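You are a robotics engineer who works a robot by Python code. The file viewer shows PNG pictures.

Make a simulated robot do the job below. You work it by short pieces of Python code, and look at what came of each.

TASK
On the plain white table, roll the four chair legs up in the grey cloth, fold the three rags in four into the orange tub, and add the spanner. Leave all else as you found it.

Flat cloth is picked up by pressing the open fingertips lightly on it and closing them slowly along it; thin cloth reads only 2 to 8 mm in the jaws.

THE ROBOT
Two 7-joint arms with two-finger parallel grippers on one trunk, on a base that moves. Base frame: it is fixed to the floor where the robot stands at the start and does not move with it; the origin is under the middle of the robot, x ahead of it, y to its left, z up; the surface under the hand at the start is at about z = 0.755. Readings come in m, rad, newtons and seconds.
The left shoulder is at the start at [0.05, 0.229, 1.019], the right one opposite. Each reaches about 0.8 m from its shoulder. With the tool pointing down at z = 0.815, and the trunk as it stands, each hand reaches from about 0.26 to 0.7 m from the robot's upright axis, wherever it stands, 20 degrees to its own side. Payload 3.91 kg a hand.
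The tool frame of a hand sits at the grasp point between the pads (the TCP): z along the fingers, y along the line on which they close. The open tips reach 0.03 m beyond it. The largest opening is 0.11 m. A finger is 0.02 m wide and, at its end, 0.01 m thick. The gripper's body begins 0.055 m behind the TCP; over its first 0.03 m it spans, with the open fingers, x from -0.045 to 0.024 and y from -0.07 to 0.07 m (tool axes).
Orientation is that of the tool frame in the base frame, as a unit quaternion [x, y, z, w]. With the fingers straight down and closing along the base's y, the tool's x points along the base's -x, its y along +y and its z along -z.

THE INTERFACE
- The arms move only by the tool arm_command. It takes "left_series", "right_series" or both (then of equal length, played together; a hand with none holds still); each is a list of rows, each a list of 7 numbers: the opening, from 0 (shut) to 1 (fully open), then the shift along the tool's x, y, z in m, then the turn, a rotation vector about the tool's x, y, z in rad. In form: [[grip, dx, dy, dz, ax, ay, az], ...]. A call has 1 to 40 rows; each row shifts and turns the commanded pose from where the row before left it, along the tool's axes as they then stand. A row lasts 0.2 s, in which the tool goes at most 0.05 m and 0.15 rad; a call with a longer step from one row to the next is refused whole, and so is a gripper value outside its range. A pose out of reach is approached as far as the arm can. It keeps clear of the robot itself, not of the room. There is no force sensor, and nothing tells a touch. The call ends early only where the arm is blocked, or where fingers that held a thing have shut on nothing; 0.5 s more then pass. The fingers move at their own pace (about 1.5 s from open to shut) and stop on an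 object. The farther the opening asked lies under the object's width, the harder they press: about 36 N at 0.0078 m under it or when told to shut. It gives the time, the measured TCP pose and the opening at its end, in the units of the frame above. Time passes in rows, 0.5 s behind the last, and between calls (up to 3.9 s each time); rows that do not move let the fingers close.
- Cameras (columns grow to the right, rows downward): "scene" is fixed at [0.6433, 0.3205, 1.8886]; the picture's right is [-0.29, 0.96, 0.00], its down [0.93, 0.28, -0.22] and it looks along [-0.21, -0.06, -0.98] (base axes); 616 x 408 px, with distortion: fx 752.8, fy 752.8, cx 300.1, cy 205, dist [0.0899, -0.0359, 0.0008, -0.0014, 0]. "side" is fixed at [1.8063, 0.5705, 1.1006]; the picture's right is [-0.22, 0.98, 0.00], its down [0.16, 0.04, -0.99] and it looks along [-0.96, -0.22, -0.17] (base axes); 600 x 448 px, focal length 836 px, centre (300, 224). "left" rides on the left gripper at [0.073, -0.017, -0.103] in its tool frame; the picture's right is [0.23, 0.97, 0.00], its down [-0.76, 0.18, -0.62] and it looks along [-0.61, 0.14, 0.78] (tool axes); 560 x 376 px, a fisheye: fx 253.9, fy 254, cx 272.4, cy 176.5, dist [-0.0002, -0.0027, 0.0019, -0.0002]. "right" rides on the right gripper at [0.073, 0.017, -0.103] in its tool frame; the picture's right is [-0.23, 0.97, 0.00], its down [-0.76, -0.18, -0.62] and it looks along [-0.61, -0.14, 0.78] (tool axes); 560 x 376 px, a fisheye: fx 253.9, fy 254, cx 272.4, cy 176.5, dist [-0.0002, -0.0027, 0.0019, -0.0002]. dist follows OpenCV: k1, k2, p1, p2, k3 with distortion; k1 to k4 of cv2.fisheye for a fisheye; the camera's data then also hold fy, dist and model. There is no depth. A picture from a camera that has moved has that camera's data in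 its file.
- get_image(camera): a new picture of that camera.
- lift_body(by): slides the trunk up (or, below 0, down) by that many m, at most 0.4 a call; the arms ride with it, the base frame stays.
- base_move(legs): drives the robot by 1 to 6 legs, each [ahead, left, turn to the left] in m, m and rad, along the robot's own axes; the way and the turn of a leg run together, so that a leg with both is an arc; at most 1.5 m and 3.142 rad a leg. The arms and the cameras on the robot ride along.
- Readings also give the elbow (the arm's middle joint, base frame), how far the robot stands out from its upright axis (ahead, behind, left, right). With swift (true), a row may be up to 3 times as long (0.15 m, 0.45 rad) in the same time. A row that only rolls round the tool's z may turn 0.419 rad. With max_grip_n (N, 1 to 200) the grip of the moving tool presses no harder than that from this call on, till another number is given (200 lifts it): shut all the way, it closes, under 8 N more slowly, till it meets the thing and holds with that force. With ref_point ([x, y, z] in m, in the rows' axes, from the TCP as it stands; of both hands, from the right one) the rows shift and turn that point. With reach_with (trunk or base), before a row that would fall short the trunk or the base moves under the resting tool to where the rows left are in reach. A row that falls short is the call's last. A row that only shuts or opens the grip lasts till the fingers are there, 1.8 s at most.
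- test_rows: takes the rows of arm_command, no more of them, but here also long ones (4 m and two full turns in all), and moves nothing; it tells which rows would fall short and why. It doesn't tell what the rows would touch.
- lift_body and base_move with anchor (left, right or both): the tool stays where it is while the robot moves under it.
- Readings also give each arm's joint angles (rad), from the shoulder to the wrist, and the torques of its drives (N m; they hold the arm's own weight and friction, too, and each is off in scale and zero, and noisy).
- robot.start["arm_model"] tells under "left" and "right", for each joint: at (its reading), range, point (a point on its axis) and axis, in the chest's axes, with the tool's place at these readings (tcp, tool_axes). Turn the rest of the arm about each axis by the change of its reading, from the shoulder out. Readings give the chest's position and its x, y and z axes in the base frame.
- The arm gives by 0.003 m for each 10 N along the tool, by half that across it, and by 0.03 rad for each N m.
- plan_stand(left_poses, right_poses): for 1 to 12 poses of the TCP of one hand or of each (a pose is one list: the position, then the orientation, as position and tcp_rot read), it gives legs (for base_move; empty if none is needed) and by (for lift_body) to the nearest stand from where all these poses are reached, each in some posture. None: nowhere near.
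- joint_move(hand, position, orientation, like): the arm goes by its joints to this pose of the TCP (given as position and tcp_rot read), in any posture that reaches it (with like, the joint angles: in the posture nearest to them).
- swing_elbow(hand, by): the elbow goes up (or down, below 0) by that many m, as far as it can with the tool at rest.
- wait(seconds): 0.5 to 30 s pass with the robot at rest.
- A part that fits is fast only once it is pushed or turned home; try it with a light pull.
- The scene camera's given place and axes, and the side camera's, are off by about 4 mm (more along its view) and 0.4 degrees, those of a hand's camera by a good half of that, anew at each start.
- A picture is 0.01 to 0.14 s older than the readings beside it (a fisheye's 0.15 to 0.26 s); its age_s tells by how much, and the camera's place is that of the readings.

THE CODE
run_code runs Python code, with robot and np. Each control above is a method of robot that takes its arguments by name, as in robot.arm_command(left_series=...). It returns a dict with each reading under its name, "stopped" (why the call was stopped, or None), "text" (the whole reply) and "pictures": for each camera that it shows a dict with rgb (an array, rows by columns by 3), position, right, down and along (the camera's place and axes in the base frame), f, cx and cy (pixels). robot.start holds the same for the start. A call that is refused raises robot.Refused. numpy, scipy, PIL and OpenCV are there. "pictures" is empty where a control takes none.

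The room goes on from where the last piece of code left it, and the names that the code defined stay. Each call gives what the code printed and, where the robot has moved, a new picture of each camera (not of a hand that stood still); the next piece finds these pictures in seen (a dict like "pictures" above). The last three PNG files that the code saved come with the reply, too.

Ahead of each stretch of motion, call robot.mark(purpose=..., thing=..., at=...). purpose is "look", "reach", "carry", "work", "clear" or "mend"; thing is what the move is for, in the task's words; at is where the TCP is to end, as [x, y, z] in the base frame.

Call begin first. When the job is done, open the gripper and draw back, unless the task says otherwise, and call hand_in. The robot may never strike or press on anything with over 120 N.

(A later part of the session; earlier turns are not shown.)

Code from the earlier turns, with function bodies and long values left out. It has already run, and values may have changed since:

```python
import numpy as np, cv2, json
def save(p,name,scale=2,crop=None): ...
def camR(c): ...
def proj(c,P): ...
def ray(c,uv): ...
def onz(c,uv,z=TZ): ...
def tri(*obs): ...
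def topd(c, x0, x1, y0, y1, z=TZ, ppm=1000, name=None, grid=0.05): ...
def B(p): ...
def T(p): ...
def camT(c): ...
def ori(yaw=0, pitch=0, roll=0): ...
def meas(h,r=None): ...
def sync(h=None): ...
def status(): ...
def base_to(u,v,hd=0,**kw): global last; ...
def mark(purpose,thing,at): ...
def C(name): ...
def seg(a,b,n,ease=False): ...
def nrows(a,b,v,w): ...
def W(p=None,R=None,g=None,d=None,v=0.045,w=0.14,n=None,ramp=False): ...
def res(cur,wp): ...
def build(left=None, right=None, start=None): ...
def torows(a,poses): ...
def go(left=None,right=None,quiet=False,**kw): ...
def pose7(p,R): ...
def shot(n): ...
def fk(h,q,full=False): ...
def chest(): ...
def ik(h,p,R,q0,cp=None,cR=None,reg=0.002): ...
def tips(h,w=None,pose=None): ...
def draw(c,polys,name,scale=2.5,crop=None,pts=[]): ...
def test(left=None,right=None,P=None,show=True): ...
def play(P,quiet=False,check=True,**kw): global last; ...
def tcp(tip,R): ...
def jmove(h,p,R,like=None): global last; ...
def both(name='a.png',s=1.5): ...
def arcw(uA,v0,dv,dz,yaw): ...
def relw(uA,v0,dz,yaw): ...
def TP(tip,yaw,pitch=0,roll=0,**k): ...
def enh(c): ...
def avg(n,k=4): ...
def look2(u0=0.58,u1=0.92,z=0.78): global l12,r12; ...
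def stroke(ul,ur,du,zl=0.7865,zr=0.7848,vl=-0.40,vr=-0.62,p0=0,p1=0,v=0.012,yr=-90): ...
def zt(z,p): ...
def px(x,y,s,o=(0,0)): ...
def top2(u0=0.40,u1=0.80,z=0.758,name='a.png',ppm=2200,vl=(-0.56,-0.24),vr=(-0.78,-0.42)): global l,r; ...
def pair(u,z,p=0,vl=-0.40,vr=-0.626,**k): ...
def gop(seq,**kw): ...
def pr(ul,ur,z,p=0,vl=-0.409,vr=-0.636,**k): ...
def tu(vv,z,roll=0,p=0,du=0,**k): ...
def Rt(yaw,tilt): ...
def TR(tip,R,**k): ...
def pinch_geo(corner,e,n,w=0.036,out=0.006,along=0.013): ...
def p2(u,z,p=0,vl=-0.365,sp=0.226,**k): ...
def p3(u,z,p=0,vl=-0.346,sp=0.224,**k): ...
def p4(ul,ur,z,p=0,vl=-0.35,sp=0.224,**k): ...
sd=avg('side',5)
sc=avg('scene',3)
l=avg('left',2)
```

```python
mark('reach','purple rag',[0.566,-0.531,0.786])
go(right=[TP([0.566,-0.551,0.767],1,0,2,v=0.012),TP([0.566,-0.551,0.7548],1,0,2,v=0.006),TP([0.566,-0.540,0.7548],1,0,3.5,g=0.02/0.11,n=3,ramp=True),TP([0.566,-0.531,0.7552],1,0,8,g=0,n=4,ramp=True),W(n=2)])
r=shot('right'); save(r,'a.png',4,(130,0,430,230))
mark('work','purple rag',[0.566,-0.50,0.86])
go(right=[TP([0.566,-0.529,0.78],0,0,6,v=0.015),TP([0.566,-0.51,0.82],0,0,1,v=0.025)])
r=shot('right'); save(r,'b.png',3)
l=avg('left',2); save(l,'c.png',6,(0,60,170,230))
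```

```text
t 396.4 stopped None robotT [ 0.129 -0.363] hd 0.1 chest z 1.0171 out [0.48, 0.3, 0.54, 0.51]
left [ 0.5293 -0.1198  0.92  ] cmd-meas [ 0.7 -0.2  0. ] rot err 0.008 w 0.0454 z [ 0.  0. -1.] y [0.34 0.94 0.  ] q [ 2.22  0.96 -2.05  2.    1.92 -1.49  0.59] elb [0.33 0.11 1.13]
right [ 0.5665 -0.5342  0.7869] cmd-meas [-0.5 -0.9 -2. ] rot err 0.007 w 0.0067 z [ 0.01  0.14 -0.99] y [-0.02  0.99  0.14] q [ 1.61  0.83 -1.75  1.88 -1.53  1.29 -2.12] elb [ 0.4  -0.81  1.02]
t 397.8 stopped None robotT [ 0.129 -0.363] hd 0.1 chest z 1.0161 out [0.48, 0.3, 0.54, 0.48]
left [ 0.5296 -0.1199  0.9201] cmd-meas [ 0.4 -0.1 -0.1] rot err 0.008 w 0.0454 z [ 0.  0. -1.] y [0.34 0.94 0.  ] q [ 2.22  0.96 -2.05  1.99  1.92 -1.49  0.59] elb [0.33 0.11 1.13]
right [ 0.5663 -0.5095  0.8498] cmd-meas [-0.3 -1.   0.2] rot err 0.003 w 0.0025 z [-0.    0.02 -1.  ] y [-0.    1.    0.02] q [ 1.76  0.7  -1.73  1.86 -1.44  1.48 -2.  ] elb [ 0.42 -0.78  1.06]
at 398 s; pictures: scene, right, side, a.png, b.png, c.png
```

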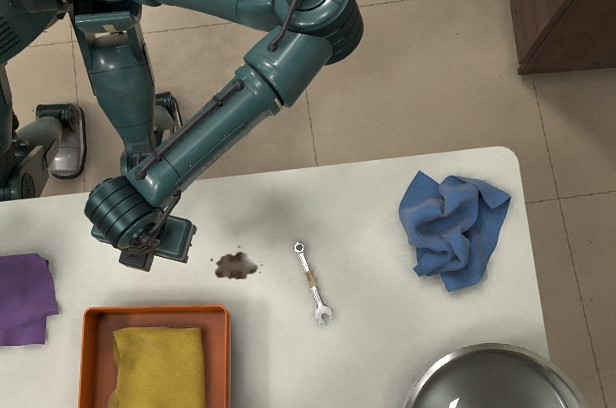

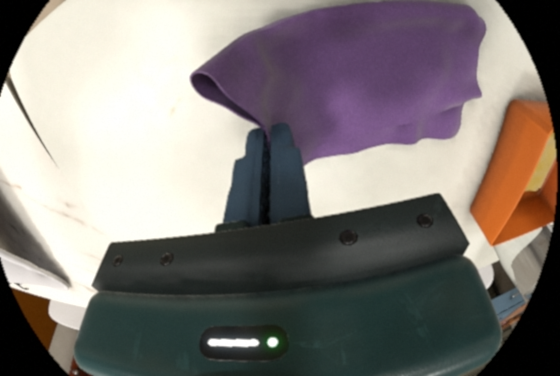

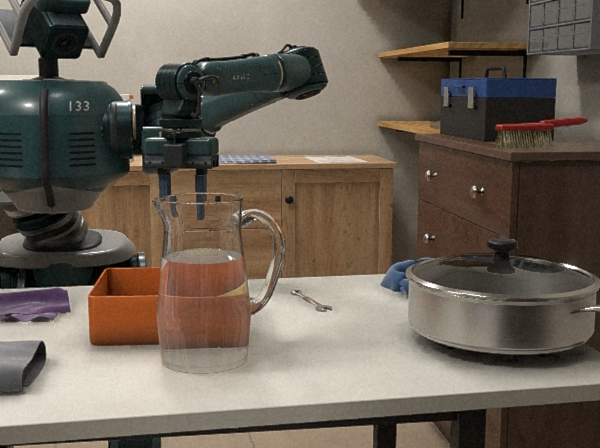

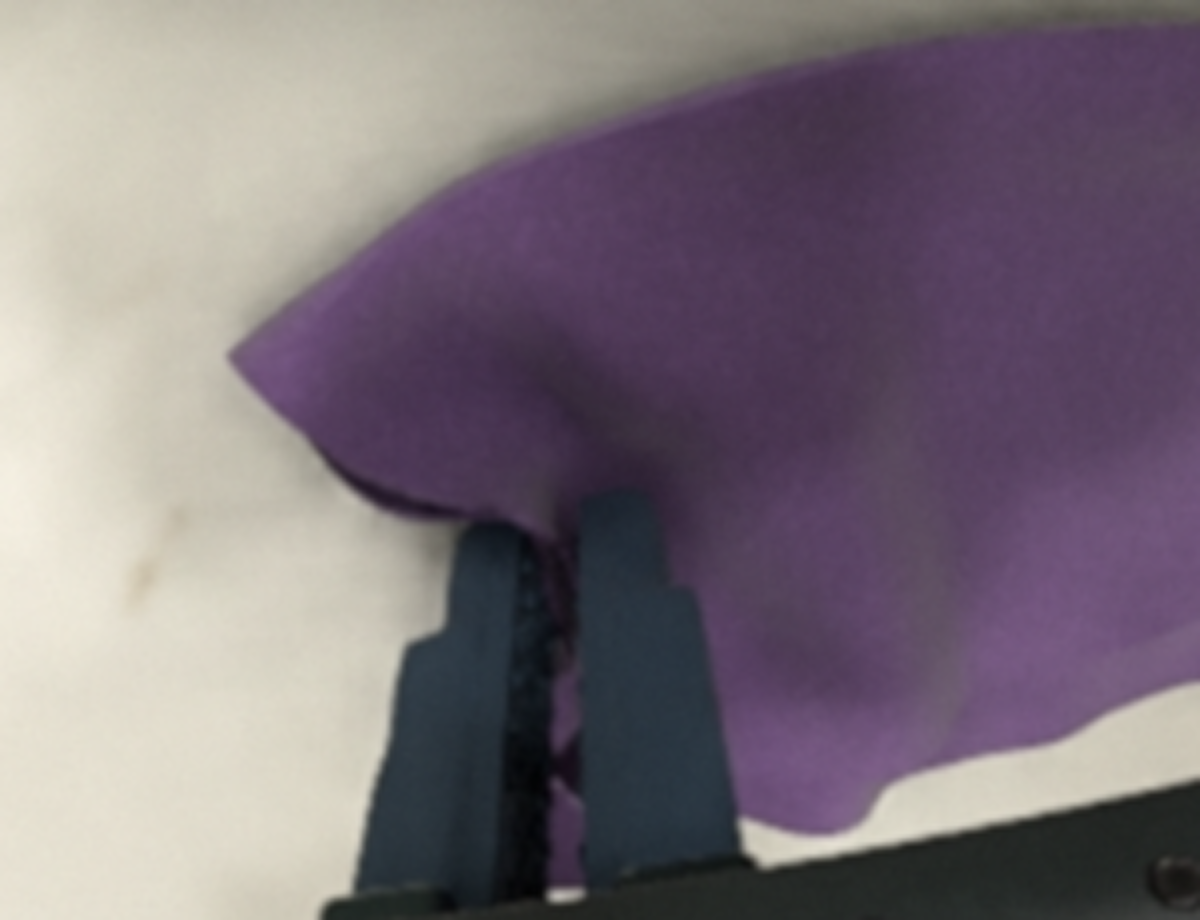

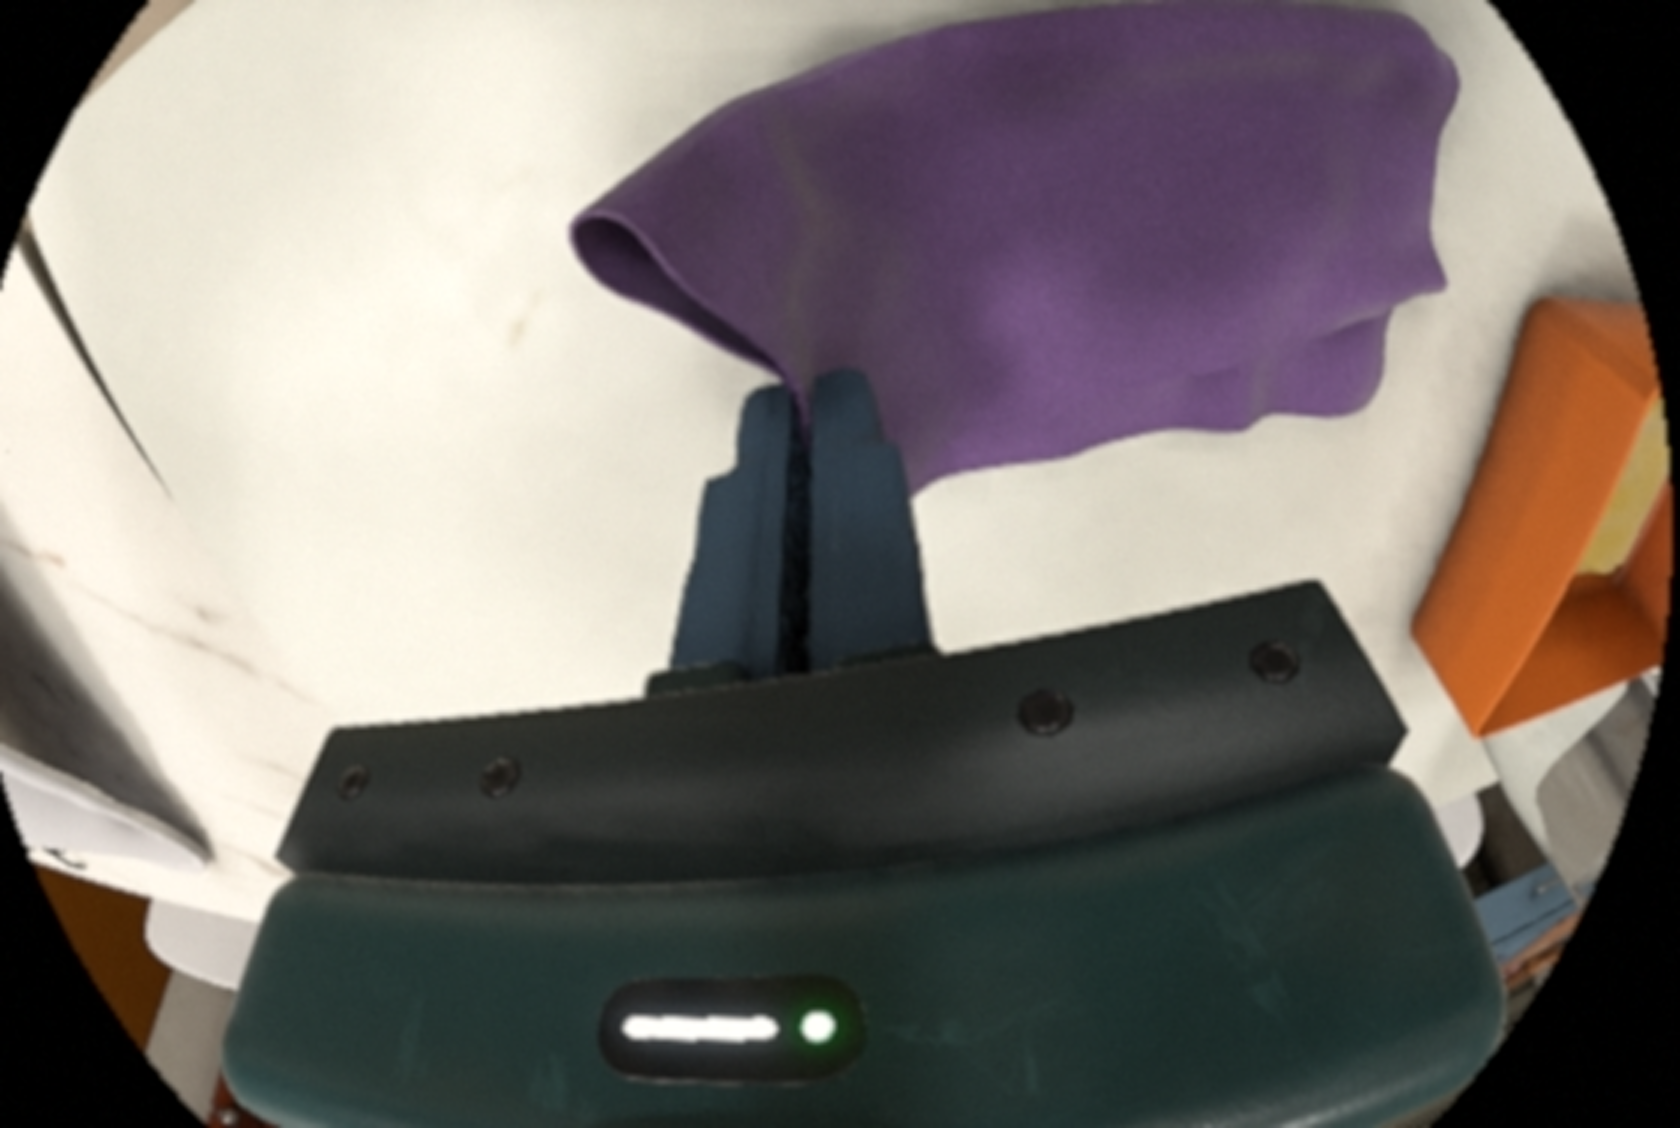

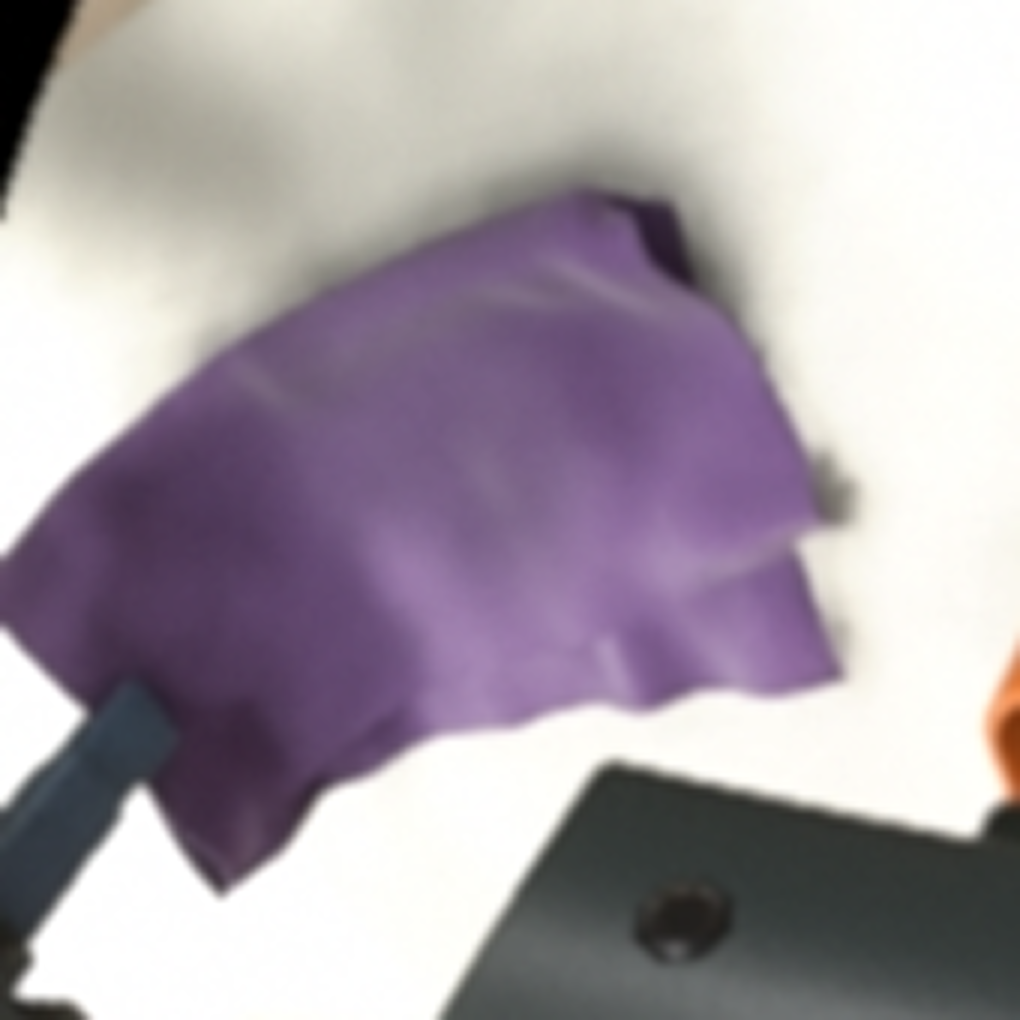

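```python
mark('work','purple rag',[0.566,-0.318,0.805])
Lw=[TP([0.53,-0.11,0.89],-22),TP([0.53,-0.10,0.89],-24),TP([0.53,-0.09,0.89],-26),W(),W()]
Rw=[TP([0.566,-0.487,0.85],0,0,-3,v=0.03),TP([0.566,-0.44,0.864],0,0,-8,v=0.03),TP([0.566,-0.392,0.85],0,0,-12,v=0.03),TP([0.566,-0.352,0.817],0,0,-15,v=0.03),TP([0.566,-0.326,0.782],0,0,-15,v=0.02)]
go(Lw,Rw)
r=avg('right',2); topd(r,0.46,0.68,-0.50,-0.26,z=0.766,ppm=3000,grid=0.02,name='a.png')
save(enh(avg('side',3)),'b.png',8,crop=(0,260,110,350))
```

```text
t 400.7 stopped None robotT [ 0.129 -0.363] hd 0.1 chest z 1.016 out [0.48, 0.3, 0.56, 0.3]
left [ 0.5292 -0.0899  0.9203] cmd-meas [ 0.8 -0.1 -0.3] rot err 0.008 w 0.0454 z [ 0.01 -0.   -1.  ] y [0.43 0.9  0.  ] q [ 2.25  1.04 -2.08  1.99  1.9  -1.52  0.4 ] elb [0.32 0.12 1.12]
right [ 0.5659 -0.3175  0.8102] cmd-meas [ 0.1 -0.7  0.8] rot err 0.006 w 0.0025 z [ 0.01 -0.26 -0.97] y [ 0.    0.97 -0.26] q [ 1.7  -0.07 -1.82  1.32 -1.44  1.62 -1.78] elb [ 0.48 -0.55  1.05]
at 401 s; pictures: scene, right, left, side, a.png, b.png
```

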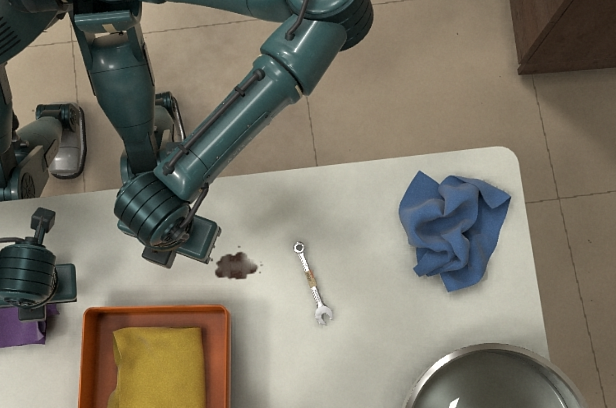

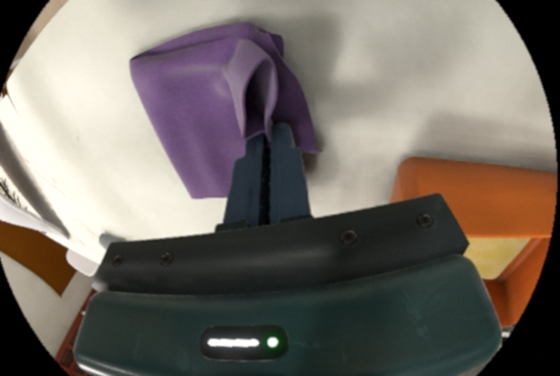

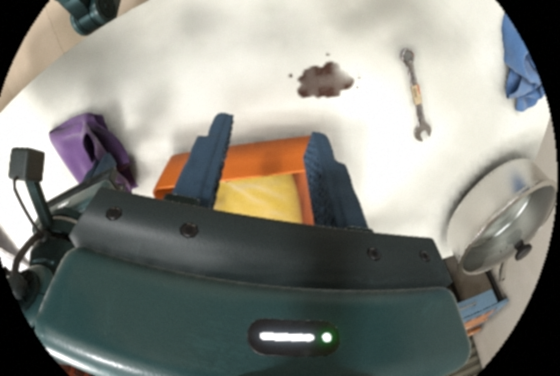

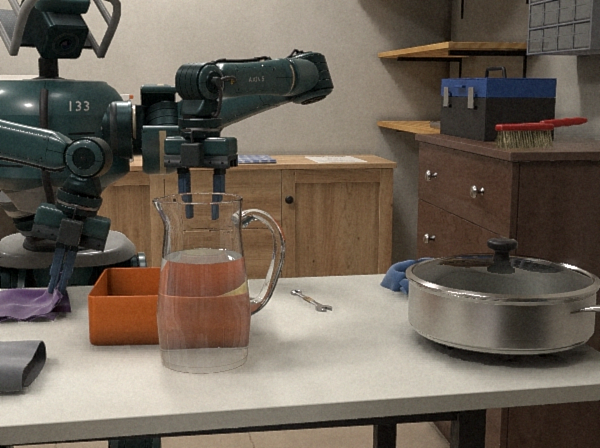

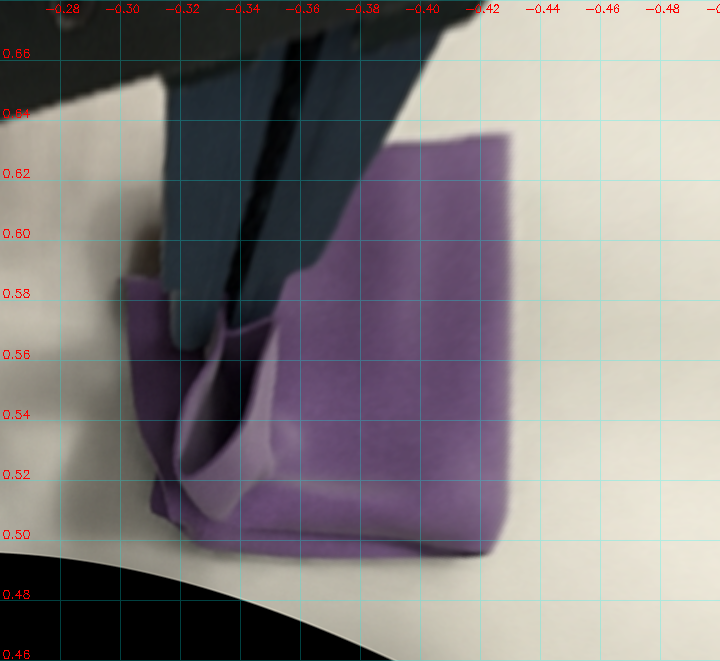

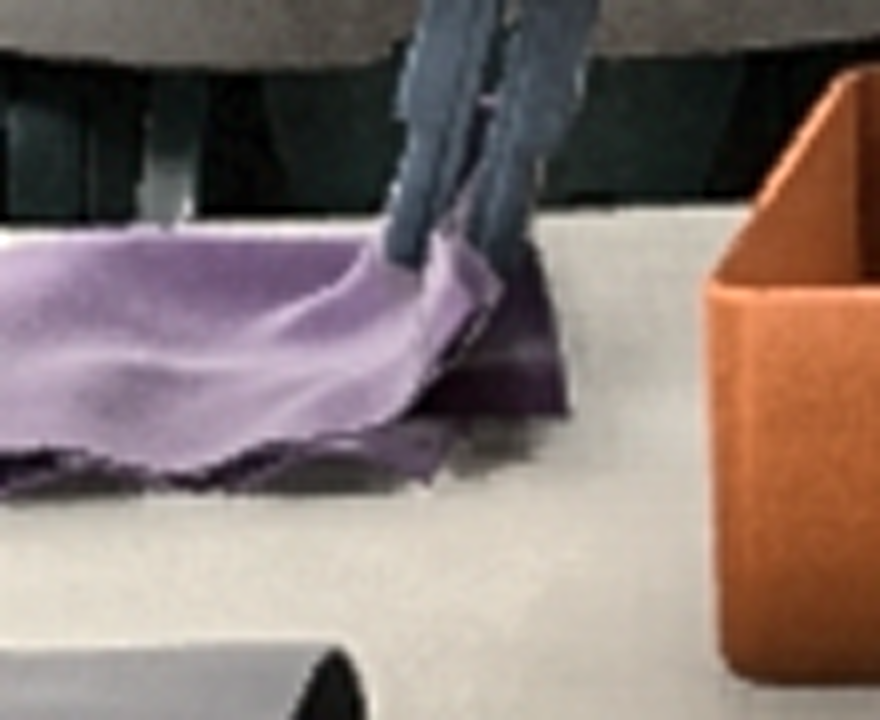

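```python
mark('clear','purple rag',[0.53,-0.62,0.87])
go(None,[TP([0.566,-0.324,0.775],0,0,-15,v=0.02),TP([0.565,-0.310,0.772],0,0,-11,g=0.03/0.11,n=3,ramp=True),TP([0.564,-0.287,0.770],0,0,-4,v=0.013),TP([0.560,-0.288,0.795],0,0,-1),TP([0.555,-0.33,0.835],0,0,0)],quiet=True)
r=avg('right',2); topd(r,0.46,0.68,-0.50,-0.26,z=0.766,ppm=3000,grid=0.02,name='a.png')
save(enh(avg('side',3)),'b.png',8,crop=(0,260,110,350))
save(r,'c.png',2.5)
```

```text
at 403 s; pictures: scene, right, side, a.png, b.png, c.png
```

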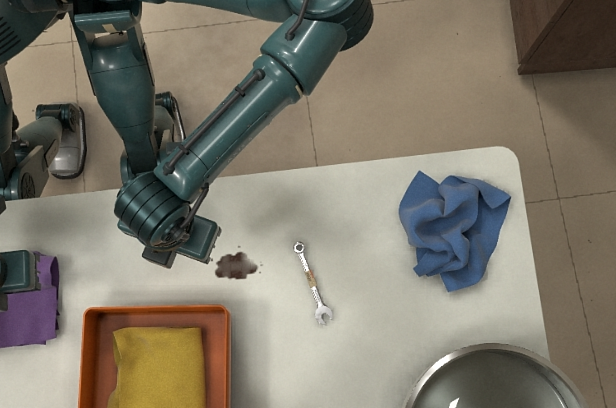

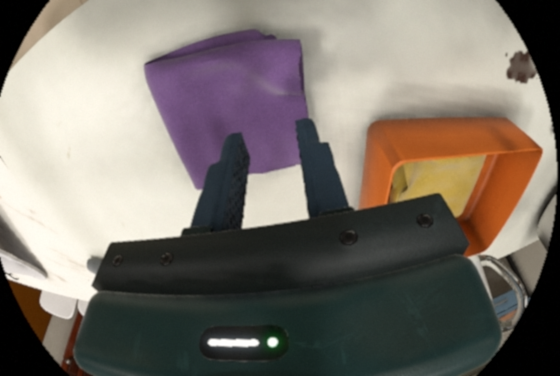

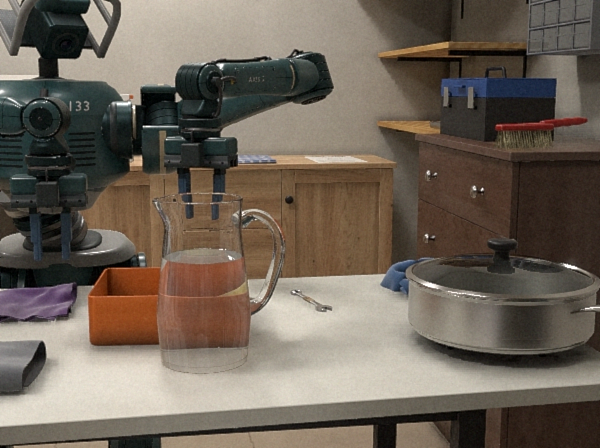

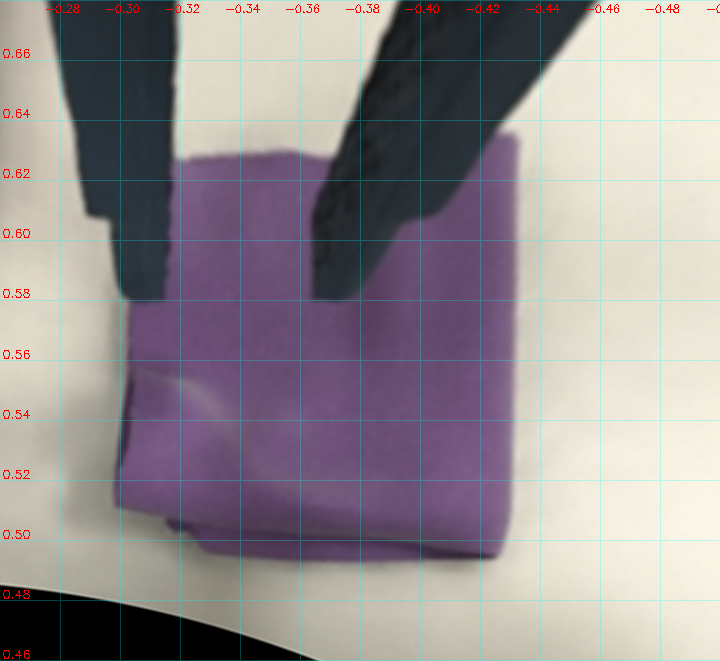

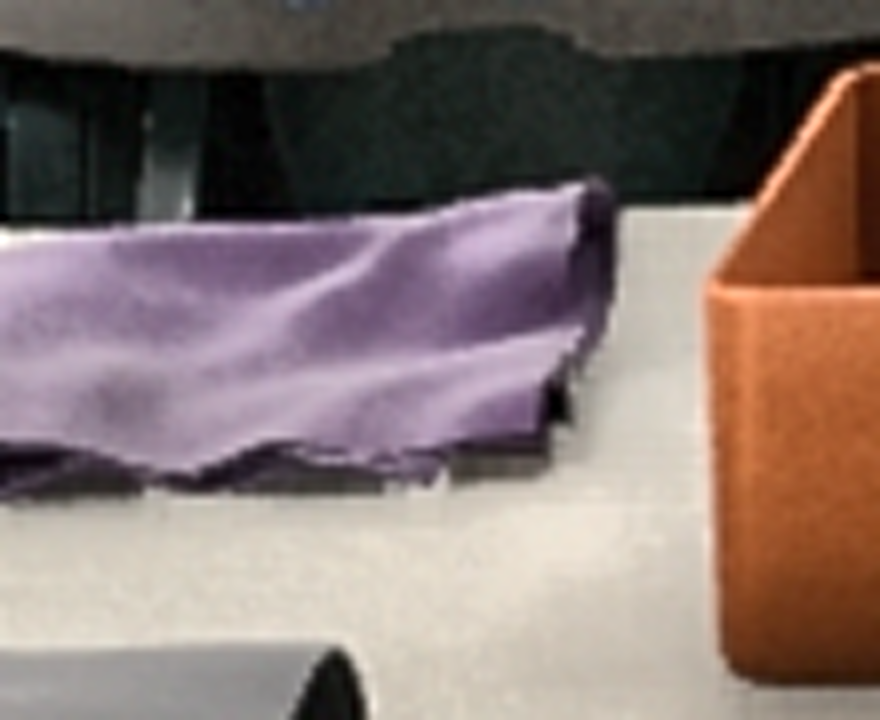

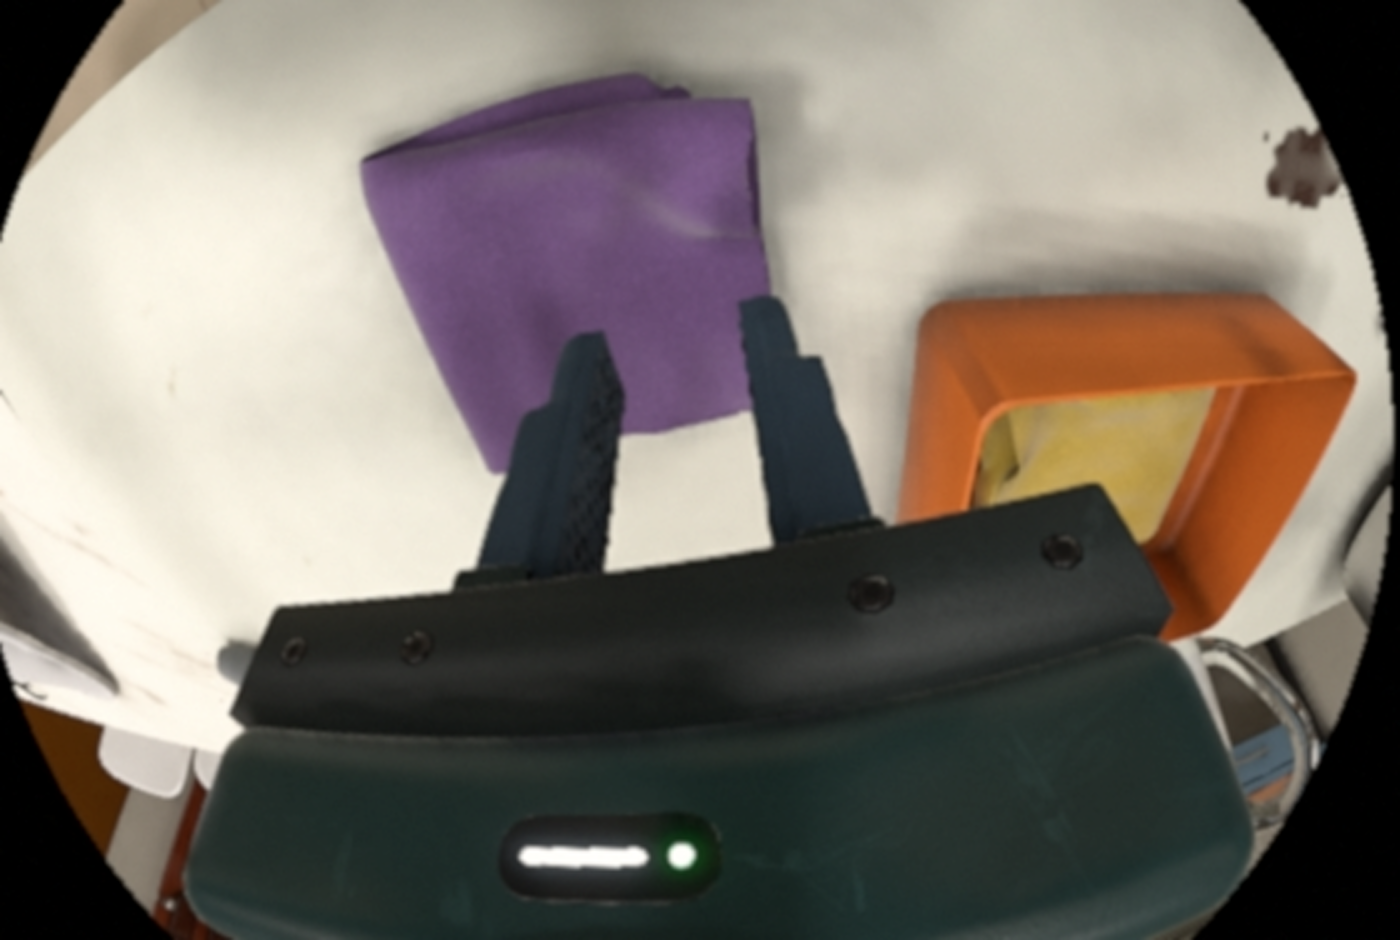

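```python
mark('reach','purple rag',[0.515,-0.368,0.835])
go([TP([0.528,-0.13,0.885],-35),TP([0.52,-0.27,0.86],-70,g=0.05/0.11),TP([0.515,-0.366,0.805],-90)],
   [TP([0.54,-0.44,0.85],0,0,3),TP([0.50,-0.56,0.85],0,0,8),TP([0.48,-0.60,0.84],0,0,12)])
top2(0.46,0.68,z=0.768,vl=(-0.48,-0.26),vr=(-0.50,-0.26),ppm=3400,name='a.png')
both('b.png',1.6)
```

```text
t 405.8 stopped None robotT [ 0.129 -0.363] hd 0.1 chest z 1.0158 out [0.44, 0.3, 0.33, 0.58]
left [ 0.5148 -0.366   0.8348] cmd-meas [0.2 0.  0.2] rot err 0.005 w 0.0502 z [ 0. -0. -1.] y [1. 0. 0.] q [ 1.91  0.23 -1.9   1.8   1.85 -1.26 -0.1 ] elb [ 0.47 -0.08  1.11]
right [ 0.4807 -0.6051  0.8685] cmd-meas [-0.7 -1.1  0.8] rot err 0.007 w 0.0304 z [-0.    0.2  -0.98] y [-0.    0.98  0.2 ] q [ 1.74  1.25 -1.61  2.21 -1.34  1.46 -2.18] elb [ 0.3  -0.88  1.03]
at 406 s; pictures: scene, right, left, side, a.png, b.png
```

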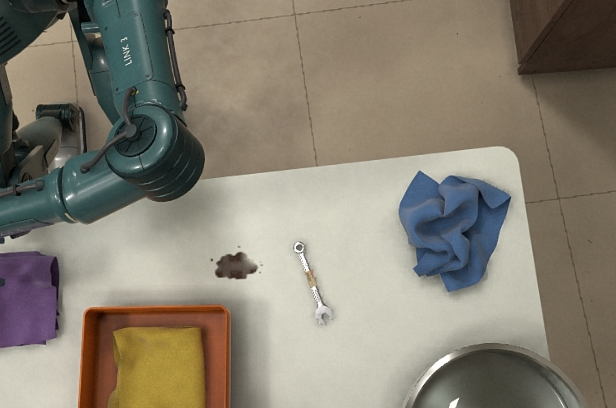

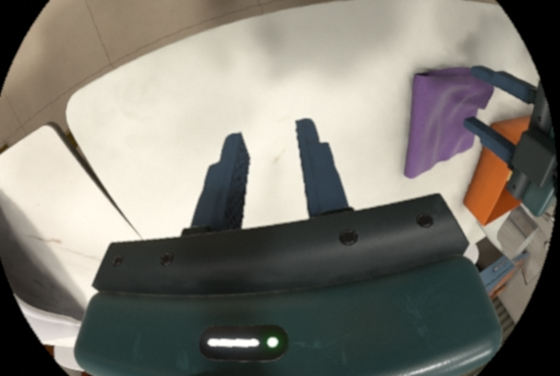

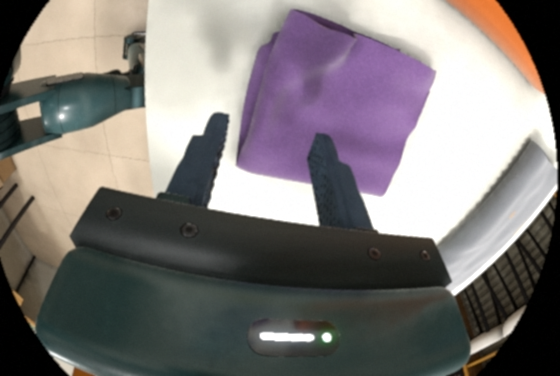

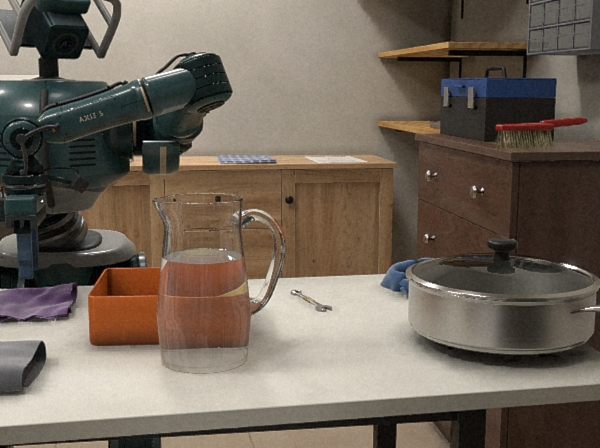

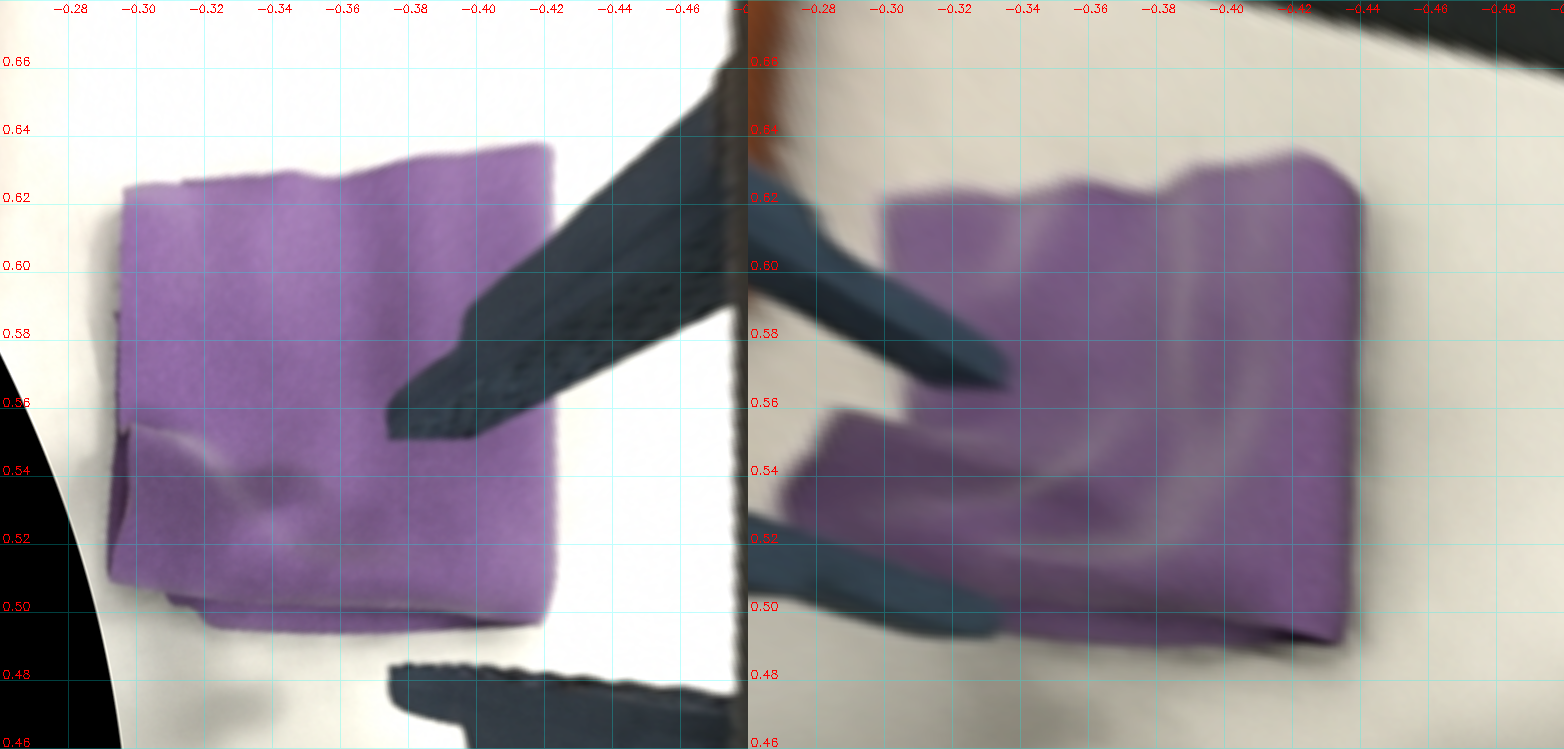

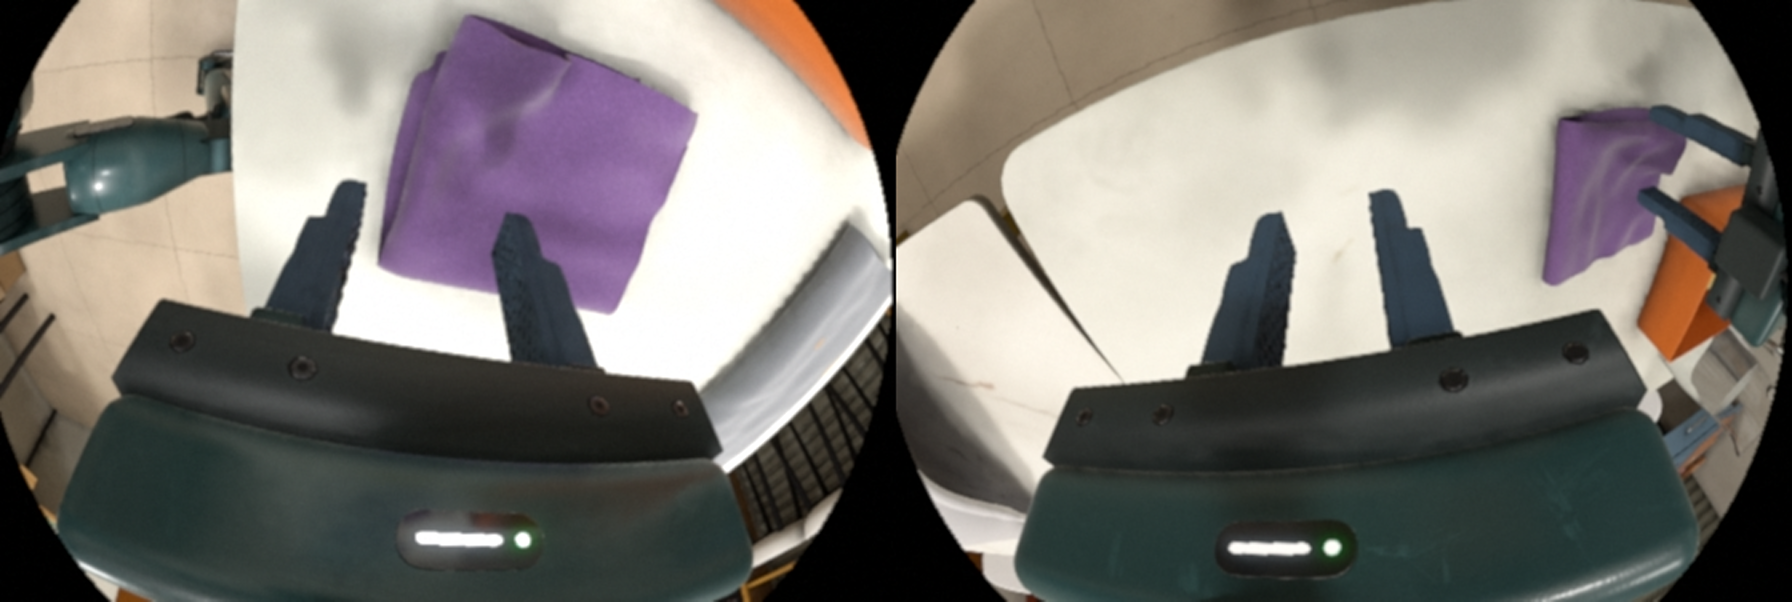

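```python
mark('reach','purple rag',[0.531,-0.366,0.787])
go([TP([0.510,-0.366,0.772],-90,g=0.047/0.11,v=0.018),TP([0.510,-0.366,0.7565],-90,v=0.006)])
print(np.array(tips('left')).round(4)[:,0])
l=shot('left'); save(l,'a.png',4,(130,0,430,230))
go([TP([0.521,-0.366,0.7565],-90,1,g=0.025/0.11,n=3,ramp=True),TP([0.531,-0.366,0.757],-90,5,g=0,n=4,ramp=True),W(n=2)])
mark('carry','purple rag',[0.54,-0.366,0.825])
go([TP([0.533,-0.366,0.775],-90,5,v=0.012),TP([0.541,-0.366,0.797],-90,4,v=0.015)])
l=avg('left',2); save(l,'b.png',4,(130,0,430,230))
r=avg('right',2); save(r,'c.png',6,(380,30,560,200))
```

```text
t 407.1 stopped None robotT [ 0.128 -0.363] hd 0.1 chest z 1.0163 out [0.43, 0.3, 0.33, 0.58]
left [ 0.5094 -0.3657  0.7906] cmd-meas [ 0.6 -0.3 -4.1] rot err 0.009 w 0.0472 z [ 0.01 -0.   -1.  ] y [1.   0.01 0.01] q [ 1.83  0.21 -1.96  1.82  1.74 -1.19 -0.04] elb [ 0.48 -0.09  1.09]
right [ 0.4801 -0.6051  0.8692] cmd-meas [-0.1 -1.2  0.1] rot err 0.006 w 0.0304 z [ 0.    0.2  -0.98] y [-0.    0.98  0.2 ] q [ 1.74  1.24 -1.61  2.21 -1.35  1.46 -2.18] elb [ 0.3  -0.88  1.04]
[[ 0.486  -0.3759  0.7605]
 [ 0.5332 -0.3756  0.7608]]
t 408.9 stopped None robotT [ 0.129 -0.363] hd 0.1 chest z 1.0168 out [0.45, 0.3, 0.33, 0.58]
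left [ 0.5275 -0.3669  0.7903] cmd-meas [ 0.9  0.9 -3.4] rot err 0.004 w 0.0088 z [ 0.09 -0.   -1.  ] y [1.   0.   0.09] q [ 1.85  0.2  -1.99  1.81  1.67 -1.16 -0.02] elb [ 0.47 -0.09  1.09]
right [ 0.4798 -0.6052  0.869 ] cmd-meas [ 0.2 -1.1  0.3] rot err 0.006 w 0.0304 z [ 0.    0.2  -0.98] y [-0.    0.98  0.2 ] q [ 1.73  1.25 -1.61  2.21 -1.35  1.46 -2.18] elb [ 0.3  -0.88  1.04]
t 410.1 stopped None robotT [ 0.129 -0.363] hd 0.1 chest z 1.0168 out [0.46, 0.3, 0.33, 0.58]
left [ 0.5393 -0.3663  0.8276] cmd-meas [-0.4  0.3 -0.7] rot err 0.002 w 0.0079 z [ 0.07  0.   -1.  ] y [1.   0.   0.07] q [ 1.89  0.22 -1.92  1.76  1.76 -1.24 -0.1 ] elb [ 0.47 -0.08  1.11]
right [ 0.4803 -0.6052  0.8689] cmd-meas [-0.3 -1.1  0.4] rot err 0.005 w 0.0304 z [-0.    0.2  -0.98] y [-0.    0.98  0.2 ] q [ 1.73  1.25 -1.61  2.21 -1.35  1.46 -2.18] elb [ 0.3  -0.88  1.04]
at 410 s; pictures: scene, left, side, a.png, b.png, c.png
```

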